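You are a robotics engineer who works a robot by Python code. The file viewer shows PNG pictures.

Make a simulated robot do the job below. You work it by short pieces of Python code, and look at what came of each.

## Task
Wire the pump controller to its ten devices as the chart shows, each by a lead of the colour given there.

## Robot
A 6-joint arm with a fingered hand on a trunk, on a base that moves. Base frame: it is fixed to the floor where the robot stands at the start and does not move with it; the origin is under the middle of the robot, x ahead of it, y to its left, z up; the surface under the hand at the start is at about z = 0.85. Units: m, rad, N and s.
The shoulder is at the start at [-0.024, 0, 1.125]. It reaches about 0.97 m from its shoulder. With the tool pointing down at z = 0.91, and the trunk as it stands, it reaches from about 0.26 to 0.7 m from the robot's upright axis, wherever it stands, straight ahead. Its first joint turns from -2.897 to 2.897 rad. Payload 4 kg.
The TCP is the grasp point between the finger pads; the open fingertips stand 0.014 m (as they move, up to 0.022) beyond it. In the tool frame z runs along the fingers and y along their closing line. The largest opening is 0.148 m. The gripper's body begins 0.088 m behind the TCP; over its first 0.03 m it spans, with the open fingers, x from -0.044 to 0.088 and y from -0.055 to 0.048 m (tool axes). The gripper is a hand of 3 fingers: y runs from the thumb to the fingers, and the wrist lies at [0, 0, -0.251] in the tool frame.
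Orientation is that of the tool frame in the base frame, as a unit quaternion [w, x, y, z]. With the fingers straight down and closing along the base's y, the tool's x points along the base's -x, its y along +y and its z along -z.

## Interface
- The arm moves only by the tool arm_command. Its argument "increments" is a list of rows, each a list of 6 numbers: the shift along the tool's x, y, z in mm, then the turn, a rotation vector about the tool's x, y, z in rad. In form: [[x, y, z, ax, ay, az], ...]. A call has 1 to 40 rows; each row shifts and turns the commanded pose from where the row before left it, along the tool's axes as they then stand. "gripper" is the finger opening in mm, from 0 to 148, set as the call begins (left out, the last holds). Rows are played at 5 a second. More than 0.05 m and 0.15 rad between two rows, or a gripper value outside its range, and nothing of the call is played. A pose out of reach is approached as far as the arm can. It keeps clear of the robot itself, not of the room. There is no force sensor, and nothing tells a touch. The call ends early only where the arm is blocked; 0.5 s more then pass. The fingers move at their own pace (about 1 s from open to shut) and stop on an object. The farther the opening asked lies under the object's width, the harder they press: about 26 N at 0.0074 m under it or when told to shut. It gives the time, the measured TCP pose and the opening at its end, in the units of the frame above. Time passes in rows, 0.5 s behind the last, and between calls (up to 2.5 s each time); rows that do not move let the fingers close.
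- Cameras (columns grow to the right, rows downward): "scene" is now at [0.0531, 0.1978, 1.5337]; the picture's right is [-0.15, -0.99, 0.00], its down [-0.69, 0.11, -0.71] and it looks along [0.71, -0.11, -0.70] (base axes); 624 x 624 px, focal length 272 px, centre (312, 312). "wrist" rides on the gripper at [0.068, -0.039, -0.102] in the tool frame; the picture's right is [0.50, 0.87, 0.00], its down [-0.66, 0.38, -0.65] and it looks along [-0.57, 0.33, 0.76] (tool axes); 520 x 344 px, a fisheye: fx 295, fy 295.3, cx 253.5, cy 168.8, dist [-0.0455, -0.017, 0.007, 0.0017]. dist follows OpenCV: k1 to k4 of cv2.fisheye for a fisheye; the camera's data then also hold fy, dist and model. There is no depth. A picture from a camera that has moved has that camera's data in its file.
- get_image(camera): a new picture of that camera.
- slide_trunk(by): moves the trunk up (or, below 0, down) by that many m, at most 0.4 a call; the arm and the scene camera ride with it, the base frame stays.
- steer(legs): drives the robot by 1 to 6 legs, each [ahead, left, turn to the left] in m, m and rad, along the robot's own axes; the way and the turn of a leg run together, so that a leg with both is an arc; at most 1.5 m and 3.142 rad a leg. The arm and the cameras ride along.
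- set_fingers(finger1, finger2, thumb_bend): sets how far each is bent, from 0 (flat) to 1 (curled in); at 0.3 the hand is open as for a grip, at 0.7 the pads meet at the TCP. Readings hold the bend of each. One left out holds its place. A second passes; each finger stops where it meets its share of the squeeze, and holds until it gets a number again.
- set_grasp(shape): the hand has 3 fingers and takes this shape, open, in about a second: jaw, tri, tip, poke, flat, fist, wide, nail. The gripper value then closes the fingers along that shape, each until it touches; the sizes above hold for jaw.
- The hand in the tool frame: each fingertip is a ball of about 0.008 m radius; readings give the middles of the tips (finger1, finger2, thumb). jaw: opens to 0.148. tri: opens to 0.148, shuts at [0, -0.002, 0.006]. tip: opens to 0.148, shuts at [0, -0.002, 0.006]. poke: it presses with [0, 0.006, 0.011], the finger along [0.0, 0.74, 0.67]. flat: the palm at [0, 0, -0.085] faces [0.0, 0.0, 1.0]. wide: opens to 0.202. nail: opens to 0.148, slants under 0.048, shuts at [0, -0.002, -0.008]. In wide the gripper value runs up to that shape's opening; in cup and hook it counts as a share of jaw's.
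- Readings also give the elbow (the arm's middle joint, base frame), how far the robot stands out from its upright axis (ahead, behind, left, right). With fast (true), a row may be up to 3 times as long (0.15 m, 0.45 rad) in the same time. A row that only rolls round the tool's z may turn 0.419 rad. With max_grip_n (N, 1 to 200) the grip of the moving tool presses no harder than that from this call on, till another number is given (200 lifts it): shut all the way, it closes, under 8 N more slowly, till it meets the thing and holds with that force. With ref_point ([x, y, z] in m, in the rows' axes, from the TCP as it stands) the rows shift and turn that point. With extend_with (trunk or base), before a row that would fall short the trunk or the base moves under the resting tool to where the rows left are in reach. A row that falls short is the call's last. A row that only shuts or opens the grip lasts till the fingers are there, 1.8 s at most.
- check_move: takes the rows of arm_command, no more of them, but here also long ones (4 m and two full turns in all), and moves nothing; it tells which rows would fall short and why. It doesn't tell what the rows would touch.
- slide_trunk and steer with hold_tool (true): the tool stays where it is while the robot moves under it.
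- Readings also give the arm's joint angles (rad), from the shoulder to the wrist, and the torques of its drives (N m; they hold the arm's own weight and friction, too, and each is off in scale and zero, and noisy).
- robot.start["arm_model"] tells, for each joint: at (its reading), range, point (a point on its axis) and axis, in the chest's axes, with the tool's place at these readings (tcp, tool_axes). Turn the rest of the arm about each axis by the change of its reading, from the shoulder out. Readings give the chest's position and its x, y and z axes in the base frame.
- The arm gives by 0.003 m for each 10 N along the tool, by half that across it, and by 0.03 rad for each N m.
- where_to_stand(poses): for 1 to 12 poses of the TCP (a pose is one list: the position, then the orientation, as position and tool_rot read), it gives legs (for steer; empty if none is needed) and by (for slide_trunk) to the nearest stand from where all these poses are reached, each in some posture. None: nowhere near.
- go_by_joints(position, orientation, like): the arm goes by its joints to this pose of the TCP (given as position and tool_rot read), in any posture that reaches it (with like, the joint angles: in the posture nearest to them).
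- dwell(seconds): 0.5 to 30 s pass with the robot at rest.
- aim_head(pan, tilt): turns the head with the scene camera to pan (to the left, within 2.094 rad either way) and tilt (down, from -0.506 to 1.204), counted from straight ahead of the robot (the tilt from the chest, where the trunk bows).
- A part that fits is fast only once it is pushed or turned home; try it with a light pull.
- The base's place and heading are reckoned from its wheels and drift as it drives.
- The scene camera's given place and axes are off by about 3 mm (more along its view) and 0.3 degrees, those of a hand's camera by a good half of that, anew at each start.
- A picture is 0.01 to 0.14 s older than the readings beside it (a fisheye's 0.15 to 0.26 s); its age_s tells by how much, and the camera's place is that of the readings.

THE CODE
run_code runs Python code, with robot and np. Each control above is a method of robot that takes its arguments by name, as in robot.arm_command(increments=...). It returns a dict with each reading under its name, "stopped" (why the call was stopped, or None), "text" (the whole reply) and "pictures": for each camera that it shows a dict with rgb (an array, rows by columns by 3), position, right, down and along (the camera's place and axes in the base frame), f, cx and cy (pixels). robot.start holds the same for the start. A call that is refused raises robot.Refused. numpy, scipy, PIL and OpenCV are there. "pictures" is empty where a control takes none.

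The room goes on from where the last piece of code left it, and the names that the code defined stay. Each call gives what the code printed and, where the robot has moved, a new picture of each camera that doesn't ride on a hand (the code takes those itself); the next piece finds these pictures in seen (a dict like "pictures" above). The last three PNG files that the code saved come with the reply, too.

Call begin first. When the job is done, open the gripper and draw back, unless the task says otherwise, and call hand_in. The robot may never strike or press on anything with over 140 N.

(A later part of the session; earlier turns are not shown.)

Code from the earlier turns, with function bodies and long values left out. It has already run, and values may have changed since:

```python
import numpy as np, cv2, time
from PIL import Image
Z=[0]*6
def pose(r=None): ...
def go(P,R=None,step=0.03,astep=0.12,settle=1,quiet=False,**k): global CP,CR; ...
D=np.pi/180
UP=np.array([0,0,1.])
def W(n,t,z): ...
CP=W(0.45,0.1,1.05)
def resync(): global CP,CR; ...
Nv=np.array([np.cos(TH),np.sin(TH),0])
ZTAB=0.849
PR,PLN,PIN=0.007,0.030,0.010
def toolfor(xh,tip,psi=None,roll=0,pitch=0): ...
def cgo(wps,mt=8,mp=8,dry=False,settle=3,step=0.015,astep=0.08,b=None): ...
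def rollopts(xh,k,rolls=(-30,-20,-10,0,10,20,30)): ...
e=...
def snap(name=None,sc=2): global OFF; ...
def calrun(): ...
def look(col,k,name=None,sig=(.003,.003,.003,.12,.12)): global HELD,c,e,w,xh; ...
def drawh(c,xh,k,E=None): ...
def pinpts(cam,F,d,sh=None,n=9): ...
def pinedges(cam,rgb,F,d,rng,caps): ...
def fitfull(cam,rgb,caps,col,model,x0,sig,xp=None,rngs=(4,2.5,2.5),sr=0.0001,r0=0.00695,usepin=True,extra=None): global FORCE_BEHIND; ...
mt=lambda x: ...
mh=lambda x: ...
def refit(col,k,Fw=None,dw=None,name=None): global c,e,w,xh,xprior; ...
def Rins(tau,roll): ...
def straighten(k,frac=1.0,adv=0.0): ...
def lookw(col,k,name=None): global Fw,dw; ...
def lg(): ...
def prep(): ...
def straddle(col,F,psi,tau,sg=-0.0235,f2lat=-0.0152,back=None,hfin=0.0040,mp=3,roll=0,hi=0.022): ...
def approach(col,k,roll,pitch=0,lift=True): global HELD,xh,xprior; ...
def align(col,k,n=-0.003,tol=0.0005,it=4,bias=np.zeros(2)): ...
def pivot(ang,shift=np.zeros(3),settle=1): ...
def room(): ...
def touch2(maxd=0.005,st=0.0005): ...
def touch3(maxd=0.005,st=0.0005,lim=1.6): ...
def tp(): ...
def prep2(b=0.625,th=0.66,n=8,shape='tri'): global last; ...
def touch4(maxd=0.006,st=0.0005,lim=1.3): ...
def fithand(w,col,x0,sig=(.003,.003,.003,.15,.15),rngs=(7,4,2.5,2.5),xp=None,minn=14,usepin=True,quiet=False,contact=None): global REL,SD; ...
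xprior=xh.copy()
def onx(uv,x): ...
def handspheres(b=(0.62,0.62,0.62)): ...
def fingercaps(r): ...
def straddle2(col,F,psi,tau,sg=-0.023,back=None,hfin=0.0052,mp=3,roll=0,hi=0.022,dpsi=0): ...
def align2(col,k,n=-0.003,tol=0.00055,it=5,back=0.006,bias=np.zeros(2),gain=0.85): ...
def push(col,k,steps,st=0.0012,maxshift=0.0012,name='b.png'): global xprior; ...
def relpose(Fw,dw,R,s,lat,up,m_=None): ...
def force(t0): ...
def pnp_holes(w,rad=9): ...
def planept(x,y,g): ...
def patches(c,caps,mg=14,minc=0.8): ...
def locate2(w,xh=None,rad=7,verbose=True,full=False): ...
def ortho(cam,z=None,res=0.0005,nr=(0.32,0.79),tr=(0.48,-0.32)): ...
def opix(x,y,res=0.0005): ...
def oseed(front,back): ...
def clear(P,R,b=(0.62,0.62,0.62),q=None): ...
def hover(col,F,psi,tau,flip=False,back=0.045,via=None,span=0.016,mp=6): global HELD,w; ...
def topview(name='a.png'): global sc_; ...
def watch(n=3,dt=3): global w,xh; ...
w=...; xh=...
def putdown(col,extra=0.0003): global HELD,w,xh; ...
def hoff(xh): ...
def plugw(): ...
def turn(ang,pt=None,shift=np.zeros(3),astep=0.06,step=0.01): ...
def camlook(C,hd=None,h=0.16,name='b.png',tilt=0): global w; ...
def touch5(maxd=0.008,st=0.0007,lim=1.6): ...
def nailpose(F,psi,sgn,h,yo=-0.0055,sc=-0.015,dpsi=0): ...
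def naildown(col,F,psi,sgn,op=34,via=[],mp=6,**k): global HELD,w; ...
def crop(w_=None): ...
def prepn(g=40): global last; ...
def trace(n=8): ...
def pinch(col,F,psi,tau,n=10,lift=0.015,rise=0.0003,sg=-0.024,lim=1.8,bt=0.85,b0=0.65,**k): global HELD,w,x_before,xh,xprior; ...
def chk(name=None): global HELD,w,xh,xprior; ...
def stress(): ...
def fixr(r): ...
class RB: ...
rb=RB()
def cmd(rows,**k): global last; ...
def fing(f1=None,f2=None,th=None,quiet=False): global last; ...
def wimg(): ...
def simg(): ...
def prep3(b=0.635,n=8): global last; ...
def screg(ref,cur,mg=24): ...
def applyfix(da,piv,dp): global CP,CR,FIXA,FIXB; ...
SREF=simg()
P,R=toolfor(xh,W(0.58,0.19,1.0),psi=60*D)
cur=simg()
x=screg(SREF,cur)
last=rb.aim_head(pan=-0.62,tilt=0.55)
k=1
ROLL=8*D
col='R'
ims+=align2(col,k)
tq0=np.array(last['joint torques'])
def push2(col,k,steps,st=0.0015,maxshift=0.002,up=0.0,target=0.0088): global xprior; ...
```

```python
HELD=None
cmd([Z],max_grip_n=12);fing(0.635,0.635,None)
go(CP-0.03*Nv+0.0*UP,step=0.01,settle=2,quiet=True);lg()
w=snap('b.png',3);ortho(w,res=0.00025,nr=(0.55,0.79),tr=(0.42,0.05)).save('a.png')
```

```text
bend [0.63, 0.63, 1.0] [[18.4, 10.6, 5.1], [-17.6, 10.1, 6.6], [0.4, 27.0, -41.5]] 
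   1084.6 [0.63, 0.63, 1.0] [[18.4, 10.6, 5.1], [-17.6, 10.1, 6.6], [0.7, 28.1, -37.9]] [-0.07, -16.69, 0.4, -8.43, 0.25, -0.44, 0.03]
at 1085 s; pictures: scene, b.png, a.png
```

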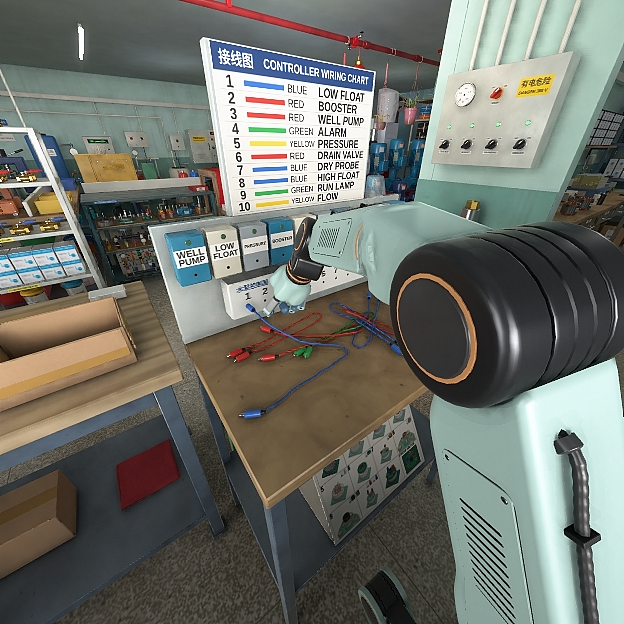

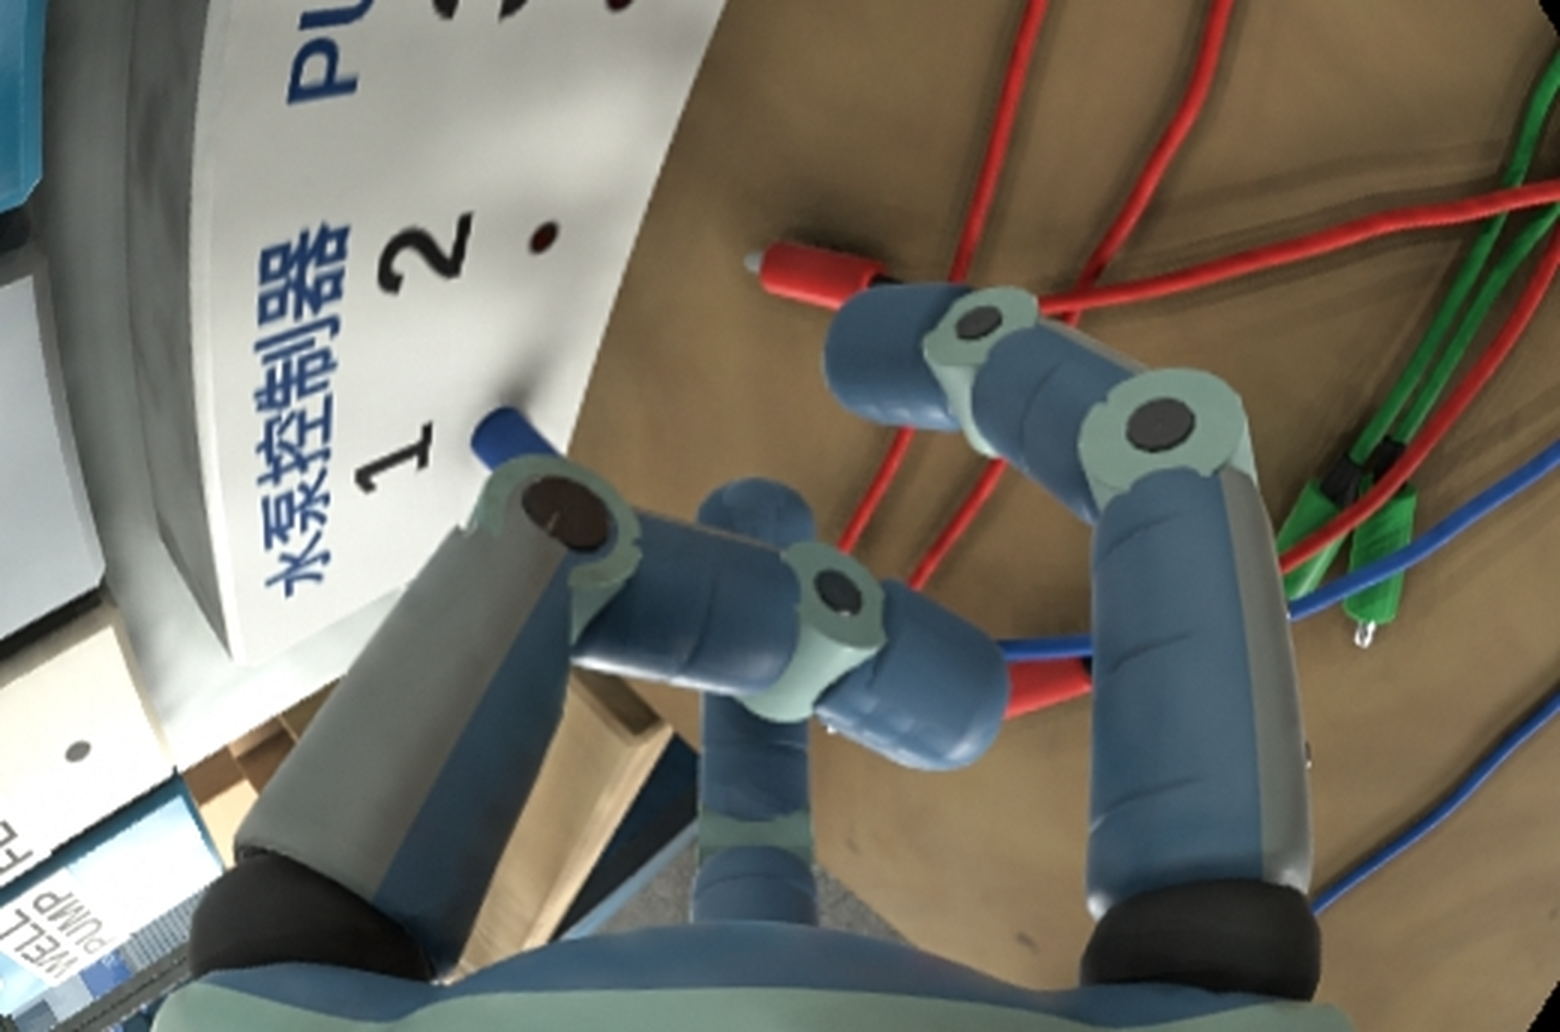

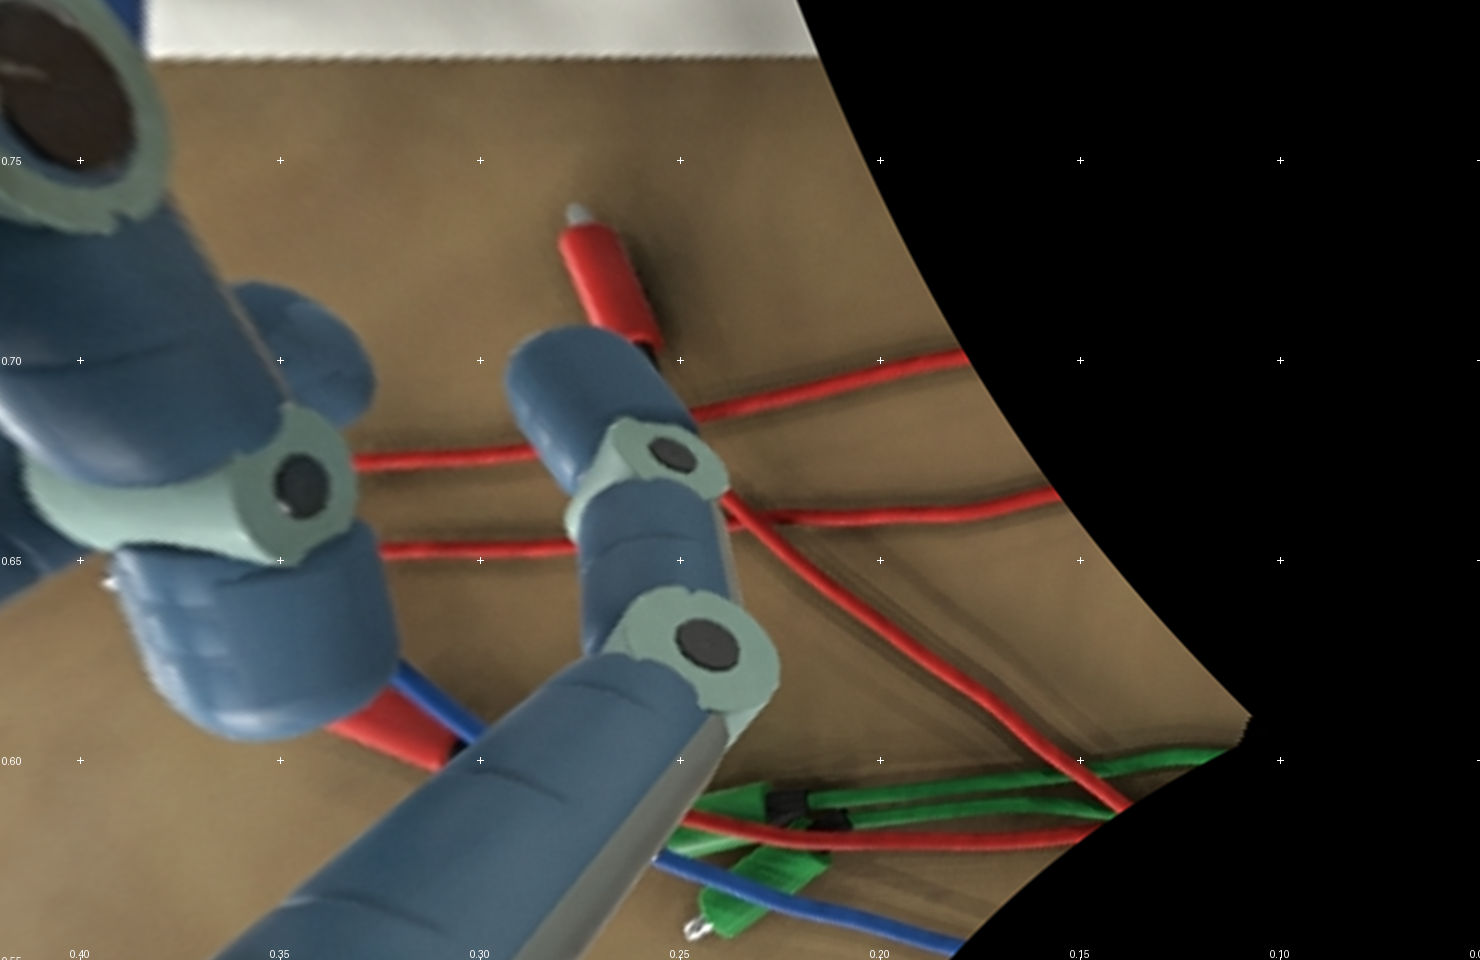

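```python
F=W(0.731,0.273,ZTAB+PR);psi=35*D
F,psi=hover('R',F,psi,44*D,back=0.035,mp=2)
F,psi=pinch('R',F,psi,44*D,n=18,bt=0.97,mp=2)
```

```text
cgo True 6 rows dip 0 err 0.0000 jump 0.16 table 24.0 tip panel 19.0 tip j6 0.73..0.80 qend [0.4  0.29 0.   1.44 0.91 0.8  1.83]
at ntz [0.706  0.2444 0.8939] err [-0.1  0.9  0.1] [ 0.8 -1.4 -6.6] j [0.398, 0.291, 0.0, 1.442, 0.913, 0.789, 1.831]
coarse 1.00 moved 1.4 mm
fit ntz [0.7286 0.2723 0.8547] psi 32.5 pitch 1.8 {0: (41, 0.21), 1: (13, -0.06), 3: (9, -0.04), 4: (6, -0.06)}
cgo True 2 rows dip 0 err 0.0000 jump 0.04 table 18.4 tip panel 16.5 tip j6 0.71..0.75 qend [0.34 0.27 0.   1.49 0.89 0.71 1.89]
at ntz [0.7084 0.2653 0.8869] err [-0.8 -0.2 -1.2] [-2.2 -3.8 -1.3] j [0.344, 0.269, 0.0, 1.489, 0.897, 0.709, 1.887]
fit ntz [0.7284 0.2717 0.8556] psi 33.7 pitch 0.1 {0: (28, 0.03), 1: (13, 0.01), 3: (9, -0.07), 4: (6, -0.1)}
tips rel plug (along,left,up) f1,f2,th [[-24.0, -17.9, 14.2], [-21.9, 18.0, 13.4], [-66.2, 0.7, 32.9]]
fit ntz [0.729  0.2714 0.8563] psi 33.6 pitch 0.1 {0: (31, -0.01), 1: (13, -0.06), 3: (9, -0.06), 4: (6, -0.04)}
tips rel plug (along,left,up) f1,f2,th [[-25.4, -17.3, 11.2], [-24.0, 18.7, 10.4], [-67.9, 0.4, 29.9]]
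fit ntz [0.728  0.271  0.8547] psi 34.6 pitch -1.3 {0: (35, 0.13), 1: (13, -0.01), 3: (9, 0.04), 4: (6, 0.02)}
tips rel plug (along,left,up) f1,f2,th [[-24.3, -18.1, 4.9], [-22.3, 17.9, 4.1], [-66.5, 0.4, 23.6]]
tq [0.42, -19.38, 0.41, -7.79, 0.58, -0.2, 0.03] j [0.349, 0.29, 0.0, 1.503, 0.937, 0.702, 1.822]
bend [0.65, 0.65, 1.0] [[15.1, 8.8, 5.2], [-14.9, 7.6, 6.8], [0.7, 28.1, -37.9]] 
touch after 4.0 mm [1.2  0.97 0.05] z 0.8688
fit ntz [0.7288 0.2702 0.855 ] psi 33.2 pitch -0.9 {0: (30, 0.12), 1: (13, 0.05), 3: (9, 0.03), 4: (6, -0.05)}
tips rel plug (along,left,up) f1,f2,th [[-21.0, -14.7, 3.8], [-23.5, 15.7, 3.0], [-66.1, -0.1, 22.1]]
bend [0.68, 0.67, 1.0] [[12.1, 4.9, 4.2], [-14.2, 7.7, 3.9], [0.2, 26.5, -40.2]] 
   1098.2 [0.68, 0.67, 1.0] [[12.1, 4.9, 4.2], [-14.2, 7.7, 3.9], [0.2, 26.5, -40.2]] [0.46, -19.58, 0.31, -7.74, 0.56, -0.19, 0.0]
hand tip [ -1.5 -14.2  30.2] tau 44.0 yaw 0.8 r 6.91 n [24, 13, 8, 5, 9] sd 0.6 maxres 0.18 rel [[-22.3, -14.0, 5.4], [-24.9, 12.3, 3.7], [-68.9, -2.7, 22.4]]
   1100.5 [0.68, 0.67, 1.0] [[12.1, 4.9, 4.2], [-14.2, 7.7, 3.9], [0.2, 26.5, -40.2]] [0.58, -19.62, 0.43, -8.24, 0.57, -0.19, 0.03]
depth 4.6 h0 2.5
at 1101 s; pictures: scene, b.png, a.png
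```

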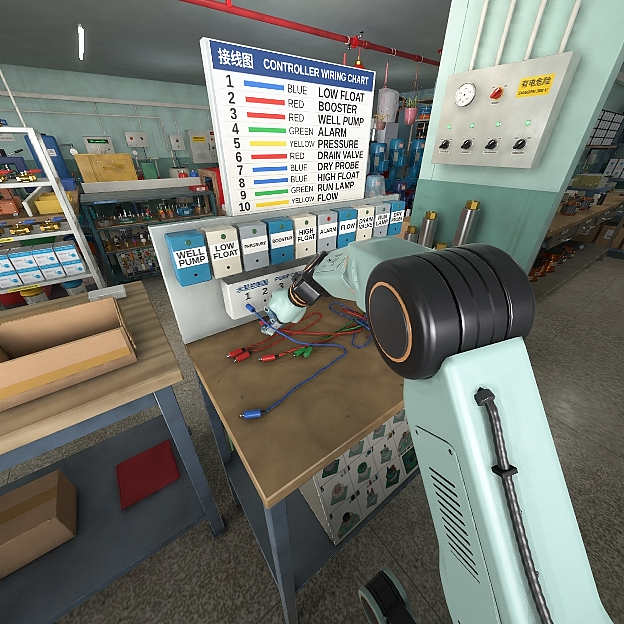

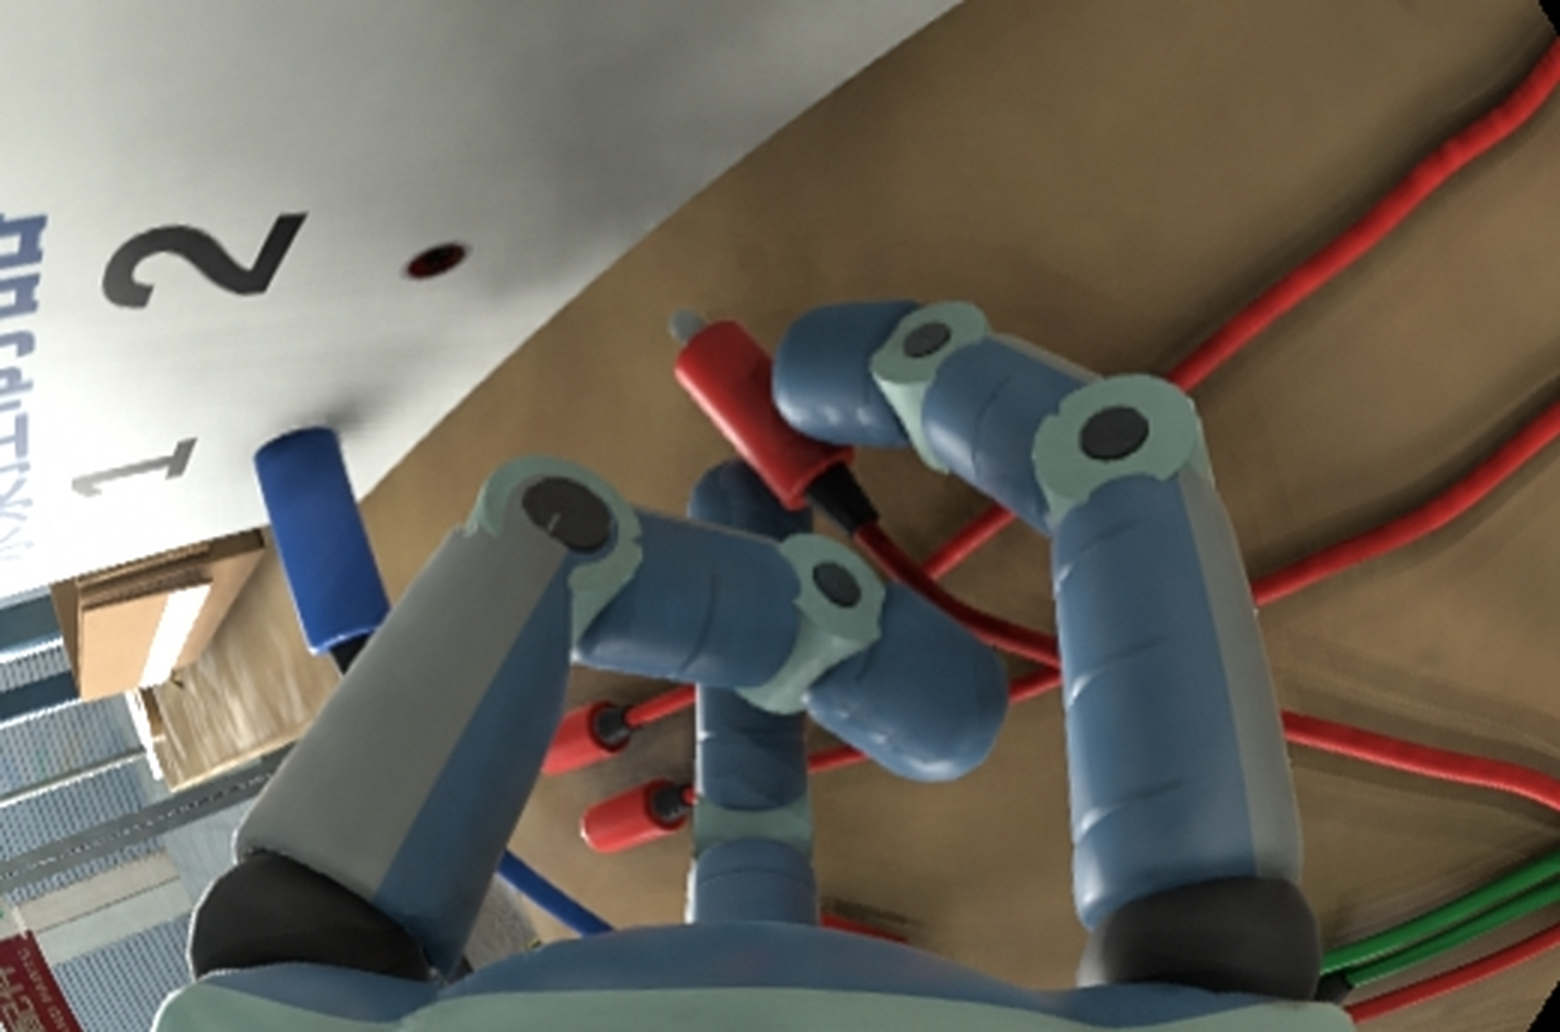

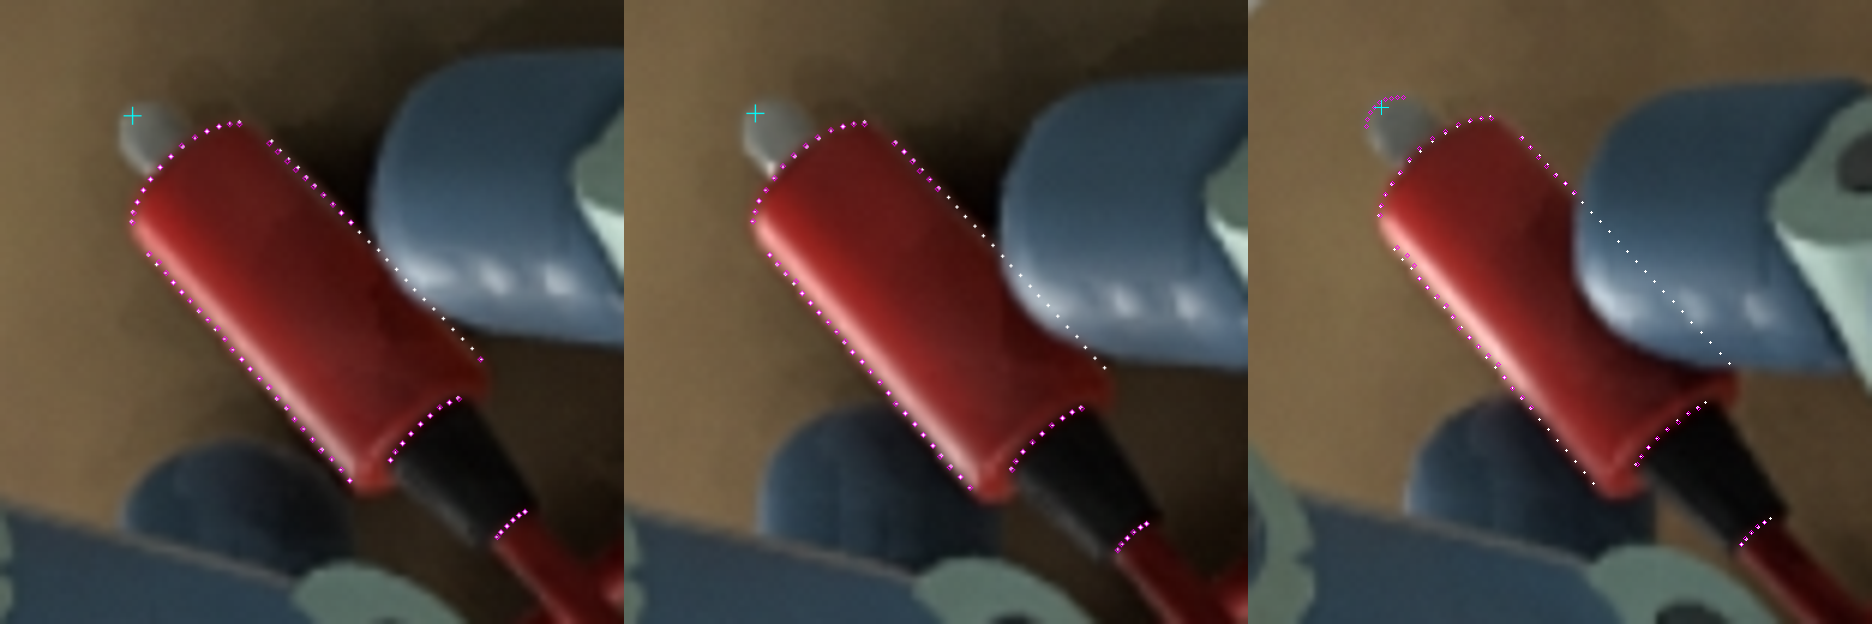

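```python
go(CP+W(-0.025,-0.022,0.008),step=0.01,settle=0,quiet=True)
ROLL=10*D
ims=approach(col,k,ROLL,lift=False);ims+=align2(col,k)
Image.fromarray(np.hstack(ims[-3:])).save('a.png');Image.fromarray(w['rgb']).resize((1560,1032),Image.LANCZOS).save('b.png')
```

```text
cgo True 7 rows dip 0 err 0.0000 jump 0.09 table 31.0 plug panel 24.9 plug j6 0.65..0.75 qend [0.36 0.11 0.   1.57 0.78 0.65 2.38]
at ntz [0.6788 0.2479 0.9454] err [0.8 0.4 0.1] [ 1.1 -1.2 -3.1] j [0.361, 0.113, 0.0, 1.569, 0.78, 0.649, 2.381]
   1103.7 [0.68, 0.67, 1.0] [[12.1, 4.9, 4.2], [-14.2, 7.7, 3.9], [0.2, 26.5, -40.2]] [0.55, -16.48, 0.41, -8.24, 0.56, -0.35, -0.01]
hand tip [ -1.6 -14.8  29.4] tau 42.3 yaw -0.0 r 6.90 n [25, 13, 7, 6, 3] sd 0.6 maxres 0.47 rel [[-22.2, -13.7, 5.4], [-24.5, 12.6, 3.7], [-68.0, -1.8, 23.7]]
marks 8 holes [1, 11] shift [ 0.1 -1.1  1.3] res med 0.13 holes [0.13 0.06]
tip-socket (n,t,z) mm [-26.9  -1.    2.2] axis yaw 0.5 pitch 1.9
   tq [0.55, -16.48, 0.41, -8.24, 0.56, -0.35, -0.01] tool-cmd [ 1.3 -1.   1.1]
hand tip [ -2.  -14.7  28.9] tau 42.7 yaw -1.6 r 6.89 n [23, 13, 7, 4] sd 0.7 maxres 0.09 rel [[-22.2, -13.2, 4.8], [-23.0, 12.3, 3.4], [-67.9, -0.0, 22.8]]
marks 6 holes [1, 2] shift [-0.1 -1.9  1.1] res med 0.16 holes [0.08 0.11]
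tip-socket (n,t,z) mm [-14.4  -1.6   0.8] axis yaw 1.7 pitch -0.2
   tq [0.39, -18.11, 0.29, -7.93, 0.52, -0.53, -0.02] tool-cmd [ 0.3 -2.9  1.5]
at ntz [0.704  0.2488 0.9433] err [ 0.8 -1.6 -0. ] [5.3 0.6 0.4] j [0.335, 0.187, 0.0, 1.443, 0.675, 0.691, 2.508]
hand tip [ -3.1 -15.1  28.4] tau 41.0 yaw -3.7 r 6.84 n [24, 13, 6, 4, 1] sd 0.7 maxres 2.15 rel [[-22.6, -13.2, 5.2], [-22.4, 12.3, 3.9], [-67.1, 1.6, 24.6]]
marks 5 holes [2] shift [ 0.  -1.3  1. ] res med 0.11 holes [0.08]
tip-socket (n,t,z) mm [-2.4  1.   0.3] axis yaw 3.4 pitch 1.9
   tq [0.06, -18.4, 0.18, -8.12, 0.54, -0.57, 0.02] tool-cmd [ 0.9 -2.9  1.1]
at ntz [0.7043 0.2508 0.9446] err [1.1 1.4 1.6] [5.3 0.6 0.4] j [0.333, 0.185, 0.0, 1.445, 0.674, 0.691, 2.51]
hand tip [ -3.5 -15.2  28.5] tau 40.0 yaw -4.1 r 6.84 n [23, 13, 6, 5] sd 0.7 maxres 0.08 rel [[-22.7, -13.4, 5.7], [-22.4, 12.2, 4.5], [-66.8, 1.7, 25.9]]
marks 5 holes [1, 2] shift [-0.4 -2.2  0.8] res med 0.13 holes [0.21 0.07]
tip-socket (n,t,z) mm [-3.   2.   0.8] axis yaw 3.5 pitch 3.1
   tq [0.14, -18.08, 0.36, -7.92, 0.52, -0.61, -0.05] tool-cmd [ 0.7 -1.3  1.8]
at ntz [0.7021 0.2474 0.9428] err [-0.7 -0.6  0.5] [5.3 0.6 0.4] j [0.339, 0.188, 0.0, 1.445, 0.682, 0.691, 2.499]
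hand tip [ -3.3 -15.1  28.4] tau 40.2 yaw -4.0 r 6.83 n [23, 13, 6, 5, 2] sd 0.7 maxres 2.28 rel [[-22.6, -13.3, 5.5], [-22.4, 12.3, 4.2], [-66.8, 1.7, 25.5]]
marks 5 holes [2] shift [ 0.1 -1.7  0.8] res med 0.08 holes [0.04]
tip-socket (n,t,z) mm [-3.  -0.9 -0.7] axis yaw 3.6 pitch 2.7
   tq [0.55, -18.68, 0.31, -8.02, 0.51, -0.53, 0.02] tool-cmd [ 0.9 -2.4  1. ]
at ntz [0.7042 0.2494 0.944 ] err [1.  0.9 1.1] [5.3 0.6 0.4] j [0.337, 0.188, 0.0, 1.44, 0.675, 0.695, 2.508]
hand tip [ -3.3 -15.1  28.3] tau 40.6 yaw -4.0 r 6.85 n [24, 13, 6, 6, 2] sd 0.7 maxres 1.84 rel [[-22.5, -13.1, 5.3], [-22.2, 12.4, 4.0], [-66.9, 1.9, 24.9]]
marks 5 holes [2] shift [-0.  -1.8  0.8] res med 0.13 holes [0.06]
tip-socket (n,t,z) mm [-2.6  0.1  1. ] axis yaw 3.7 pitch 2.4
   tq [0.37, -18.32, 0.41, -7.83, 0.56, -0.56, 0.03] tool-cmd [ 1.4 -2.   2. ]
at ntz [0.7034 0.2476 0.9422] err [ 0.9 -0.8  0.2] [5.3 0.6 0.4] j [0.337, 0.185, 0.0, 1.449, 0.679, 0.691, 2.503]
hand tip [ -3.5 -15.2  28.7] tau 39.8 yaw -3.9 r 6.87 n [22, 13, 6, 5] sd 0.7 maxres 0.1 rel [[-22.8, -13.5, 6.0], [-22.5, 12.1, 4.7], [-66.8, 1.5, 26.3]]
marks 5 holes [1, 2] shift [ 0.2 -1.5  1.2] res med 0.13 holes [0.16 0.06]
tip-socket (n,t,z) mm [-3.1  0.6 -0.4] axis yaw 3.4 pitch 3.2
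   tq [0.33, -18.55, 0.39, -7.87, 0.48, -0.54, -0.01] tool-cmd [ 0.9 -1.8  1.7]
at 1114 s; pictures: scene, a.png, b.png
```

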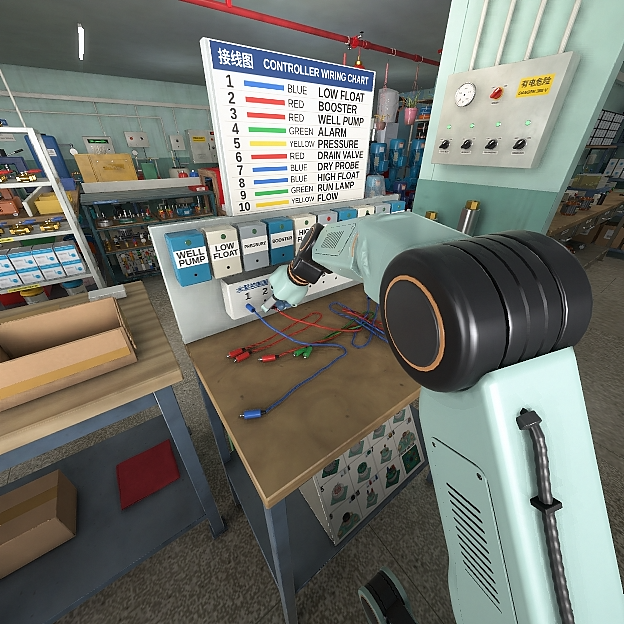

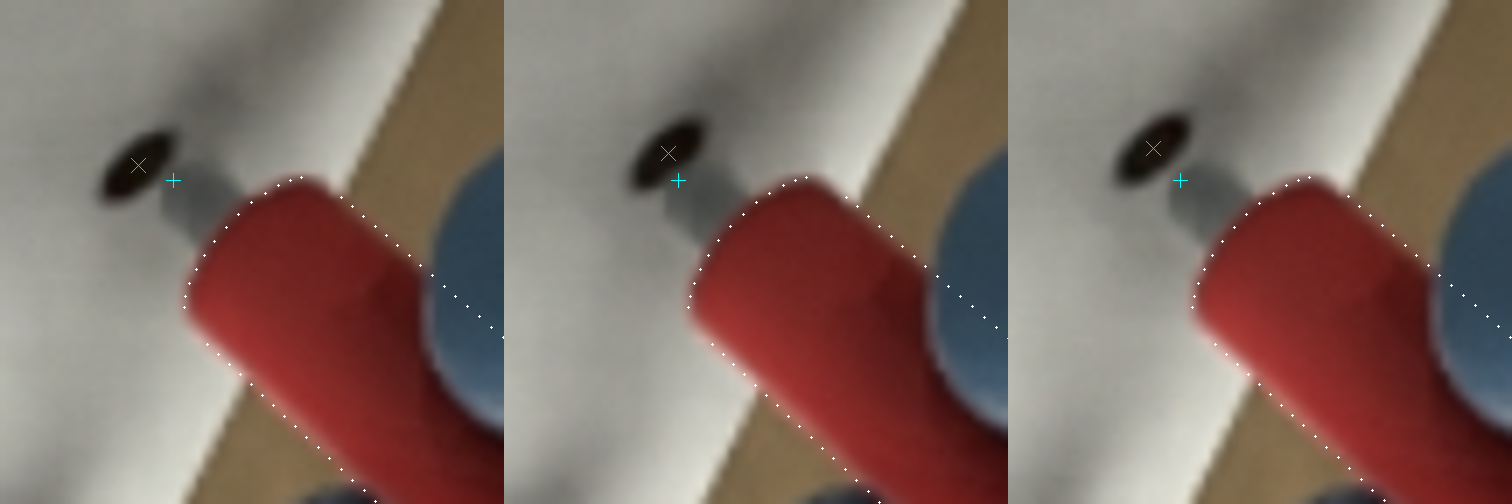

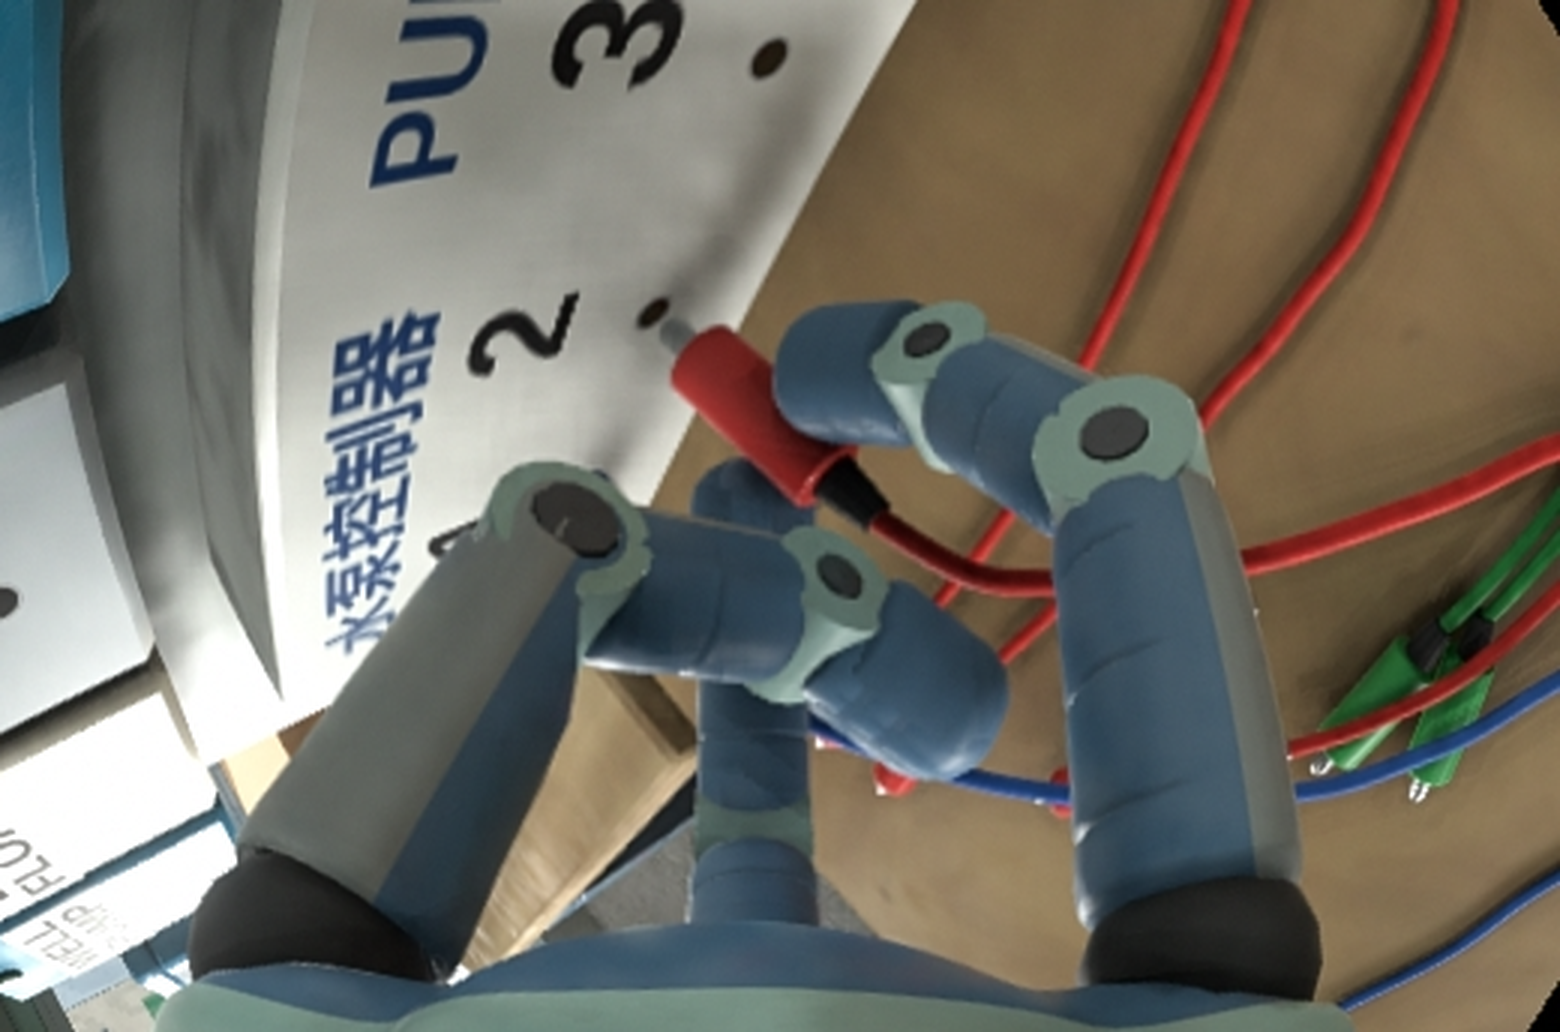

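```python
tq0=np.array(last['joint torques'])
push2(col,k,8)
```

```text
hand tip [ -3.5 -15.1  28.4] tau 40.0 yaw -4.2 r 6.84 n [23, 13, 6, 5] sd 0.7 maxres 0.12 rel [[-22.7, -13.3, 5.7], [-22.3, 12.3, 4.4], [-66.8, 1.9, 25.8]]
marks 5 holes [2] shift [-0.1 -1.4  0.6] res med 0.11 holes [0.07]
tip-socket (n,t,z) mm [-1.5  0.5 -0.2] axis yaw 3.8 pitch 2.9
   tq [0.39, -18.28, 0.04, -7.92, 0.5, -0.56, -0.02] tool-cmd [ 1.2 -1.8  1.7]
   F [ 0.3  0.  -0.2] s -22.5 [[12.1, 4.9, 4.2], [-13.4, 6.9, 4.2]]
hand tip [ -3.6 -15.9  27.9] tau 37.3 yaw -3.8 r 6.85 n [21, 13, 6, 5] sd 0.6 maxres 0.1 rel [[-22.6, -13.6, 6.3], [-22.5, 12.0, 5.1], [-65.8, 1.2, 28.5]]
marks 4 holes [2] shift [ 0.2 -1.2  0.7] res med 0.08 holes [0.08]
tip-socket (n,t,z) mm [-0.2 -0.4  0.8] axis yaw 2.8 pitch 5.6
   tq [0.15, -18.01, 0.24, -8.0, 0.52, -0.5, -0.03] tool-cmd [ 0.7 -2.6  1.8]
   F [ 0.5  0.3 -0.4] s -22.6 [[12.1, 4.9, 4.2], [-13.4, 6.9, 4.2]]
hand tip [ -3.3 -15.4  27.7] tau 38.7 yaw -4.0 r 6.82 n [23, 13, 6, 6] sd 0.6 maxres 0.11 rel [[-22.2, -13.3, 5.6], [-22.0, 12.3, 4.4], [-65.9, 1.7, 26.8]]
marks 4 holes [2] shift [ 0.4 -1.7  0.6] res med 0.11 holes [0.05]
tip-socket (n,t,z) mm [ 0.5 -0.5  0.7] axis yaw 3.3 pitch 4.3
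   tq [0.0, -18.22, 0.36, -8.43, 0.59, -0.66, -0.05] tool-cmd [ 0.4 -2.6  2. ]
   F [1.3 0.3 0. ] s -22.1 [[12.1, 4.9, 4.2], [-13.4, 6.9, 4.2]]
hand tip [ -3.5 -14.6  27.1] tau 39.8 yaw -5.2 r 6.77 n [28, 13, 7, 5] sd 0.6 maxres 0.07 rel [[-22.0, -12.8, 4.0], [-21.4, 12.2, 1.7], [-65.4, 3.1, 25.3]]
marks 4 holes [2] shift [ 0.1 -2.2  0.8] res med 0.09 holes [0.05]
tip-socket (n,t,z) mm [ 0.9 -0.8  1.1] axis yaw 4.7 pitch 3.3
   tq [-0.5, -18.02, 0.51, -8.45, 0.75, -0.93, 0.07] tool-cmd [ 0.3 -3.   2.4]
   F [ 3.6  0.6 -0.5] s -21.7 [[12.1, 5.9, 4.8], [-12.9, 8.6, 5.5]]
hand tip [ -2.5 -14.2  27.2] tau 39.0 yaw -2.7 r 6.78 n [23, 13, 9, 6] sd 0.5 maxres 0.08 rel [[-21.5, -12.9, 4.2], [-21.5, 11.9, 2.5], [-64.8, 0.9, 26.8]]
marks 4 holes [2] shift [ 0.3 -1.1  1. ] res med 0.08 holes [0.07]
tip-socket (n,t,z) mm [ 1.9 -0.8  0.9] axis yaw 2.1 pitch 3.6
   tq [-0.68, -18.22, 0.36, -8.76, 0.86, -0.94, -0.02] tool-cmd [ 0.1 -2.   2.8]
   F [ 3.8  1.  -0.1] s -21.5 [[11.9, 6.6, 5.0], [-12.9, 8.6, 5.5]]
hand tip [ -2.8 -13.8  26.9] tau 38.3 yaw -3.2 r 6.79 n [21, 13, 8, 6] sd 0.5 maxres 0.1 rel [[-21.2, -11.9, 4.2], [-21.6, 11.6, 3.3], [-63.9, 1.2, 27.7]]
marks 3 holes [2] shift [ 0.2 -1.5  0.7] res med 0.09 holes [0.02]
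tip-socket (n,t,z) mm [ 2.3 -0.8  1. ] axis yaw 2.6 pitch 4.4
   tq [-0.9, -18.23, 0.49, -9.41, 0.88, -1.12, 0.0] tool-cmd [-0.5 -2.4  2.8]
   F [4.7 0.8 0.3] s -21.4 [[10.8, 7.0, 5.1], [-12.6, 8.9, 4.8]]
hand tip [ -2.7 -13.1  25. ] tau 34.7 yaw -3.3 r 6.80 n [19, 13, 9, 6] sd 0.4 maxres 0.16 rel [[-19.3, -11.9, 4.9], [-18.7, 11.9, 5.0], [-60.4, 1.1, 31.0]]
marks 5 holes [2] shift [ 0.5 -1.7  1.5] res med 0.15 holes [0.07]
tip-socket (n,t,z) mm [ 2.6 -1.1  1.1] axis yaw 1.9 pitch 7.9
   tq [-0.62, -17.93, 0.26, -9.03, 0.86, -1.02, -0.01] tool-cmd [ 0.1 -2.4  2.1]
   F [ 4.3  0.8 -0.1] s -19.0 [[10.8, 7.0, 5.1], [-13.0, 7.6, 4.6]]
at 1119 s; pictures: scene, a.png, b.png
```

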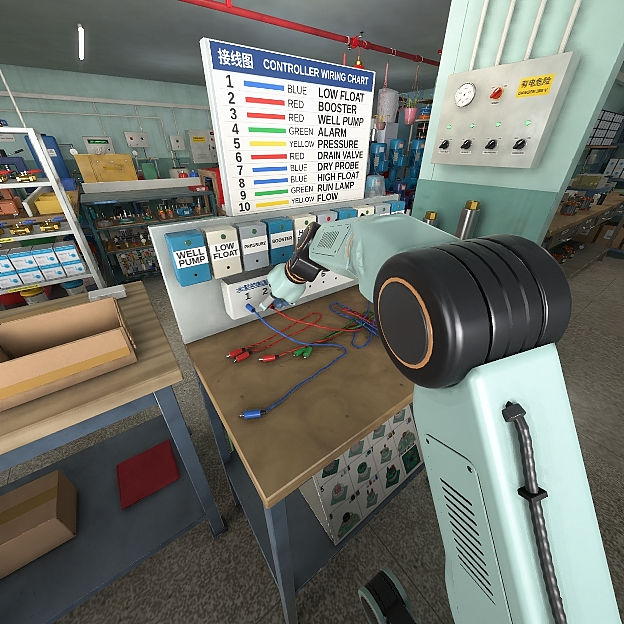

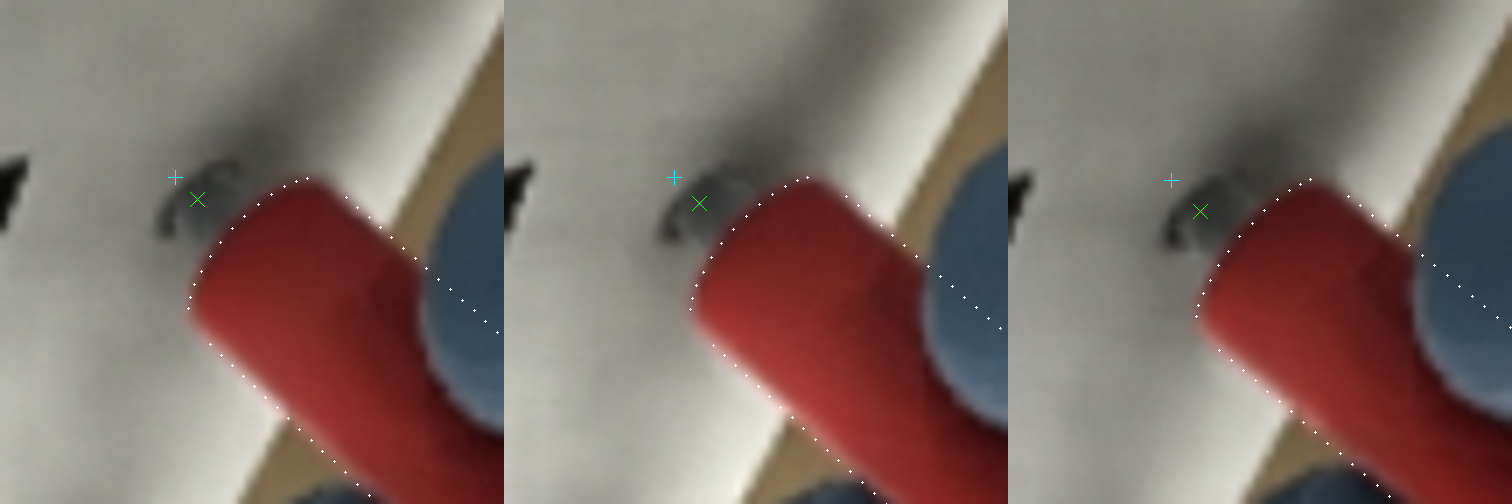

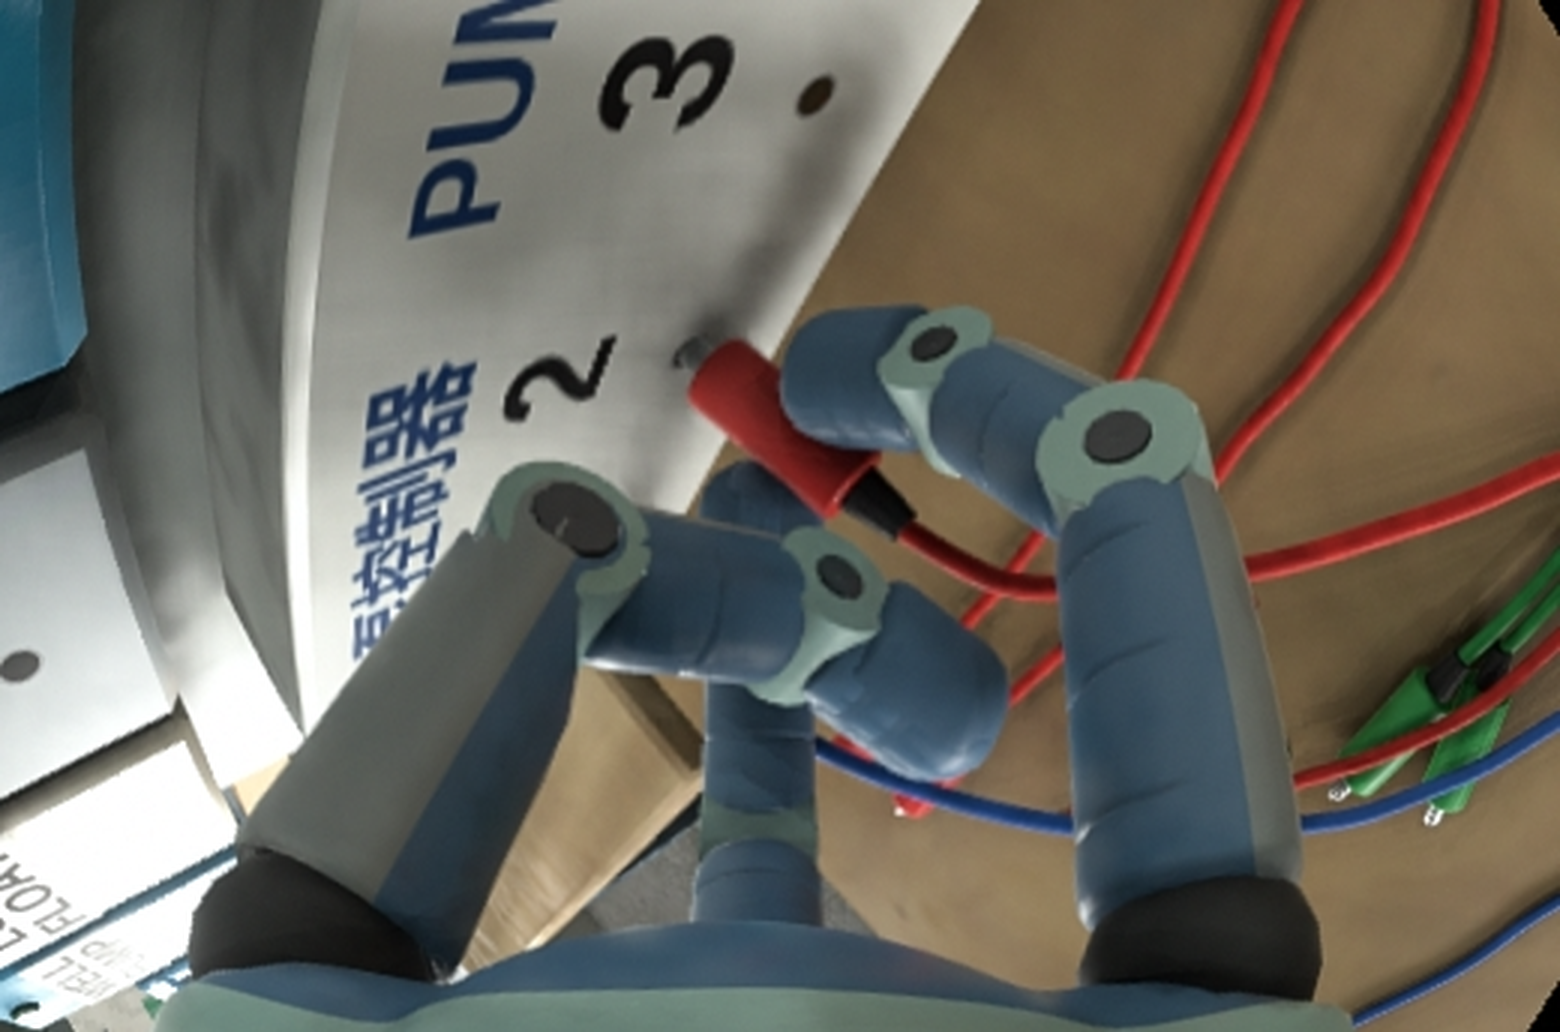

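```python
for i in range(2):
    go(CP+W(0.0003,0.0003,0.0016),step=0.0008,settle=1,quiet=True);im=look(col,k);xprior=xh.copy();print('   F',force(tq0))
push2(col,k,2,st=0.0012)
```

```text
hand tip [ -2.4 -12.4  25.6] tau 36.9 yaw -3.3 r 6.78 n [19, 13, 9, 6] sd 0.5 maxres 0.14 rel [[-19.2, -11.6, 4.7], [-18.7, 12.2, 4.7], [-61.4, 1.4, 29.2]]
marks 3 holes [2] shift [-0.  -2.4  1.2] res med 0.12 holes [0.02]
tip-socket (n,t,z) mm [ 2.4 -1.1  1.2] axis yaw 2.4 pitch 5.9
   tq [-0.73, -18.07, 0.11, -9.15, 0.86, -1.08, 0.0] tool-cmd [-0.3 -2.7  1.4]
   F [4.5 0.8 0. ]
hand tip [ -2.  -11.1  27. ] tau 37.8 yaw -1.2 r 6.84 n [17, 13, 9, 5] sd 0.5 maxres 0.1 rel [[-18.7, -12.2, 6.2], [-19.0, 11.6, 6.2], [-61.7, -0.7, 30.0]]
marks 5 holes [2, 12] shift [ 0.3 -1.2  0.8] res med 0.10 holes [0.1  0.02]
tip-socket (n,t,z) mm [ 3.3 -0.8  0.9] axis yaw 0.5 pitch 4.5
   tq [-0.36, -17.9, 0.13, -9.29, 0.78, -0.93, 0.03] tool-cmd [ 0.3 -2.6  1.6]
   F [3.3 0.6 0.2]
hand tip [-0.8 -9.4 25.7] tau 39.7 yaw -1.5 r 6.90 n [15, 13, 8, 5] sd 0.5 maxres 0.11 rel [[-16.6, -10.7, 7.0], [-17.7, 11.6, 6.0], [-60.4, 0.9, 27.8]]
marks 3 holes [2, 12] shift [-0.2 -1.5  2.6] res med 0.11 holes [0.07 0.02]
tip-socket (n,t,z) mm [ 2.6 -1.6  1.2] axis yaw 1.0 pitch 2.8
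   tq [-0.44, -18.42, -0.08, -8.47, 0.76, -0.78, -0.04] tool-cmd [ 0.6 -2.1  2.3]
   F [2.4 0.8 0.1] s -17.2 [[10.6, 5.9, 3.9], [-11.6, 7.8, 3.6]]
hand tip [-0.9 -8.7 24.9] tau 35.4 yaw -1.0 r 6.92 n [14, 13, 7, 6] sd 0.5 maxres 0.14 rel [[-15.0, -11.1, 8.7], [-16.4, 11.1, 7.8], [-57.9, 0.4, 30.9]]
marks 5 holes [2, 12] shift [ 0.1 -2.1  1.6] res med 0.16 holes [0.08 0.04]
tip-socket (n,t,z) mm [ 3.  -1.6  1.1] axis yaw -0.3 pitch 6.9
   tq [-0.52, -18.12, 0.15, -8.37, 0.69, -0.71, 0.0] tool-cmd [ 0.7 -2.2  2. ]
   F [ 2.3  0.8 -0.3] s -15.7 [[10.6, 5.9, 3.9], [-11.6, 7.8, 3.6]]
at 1123 s; pictures: scene, a.png, b.png
```

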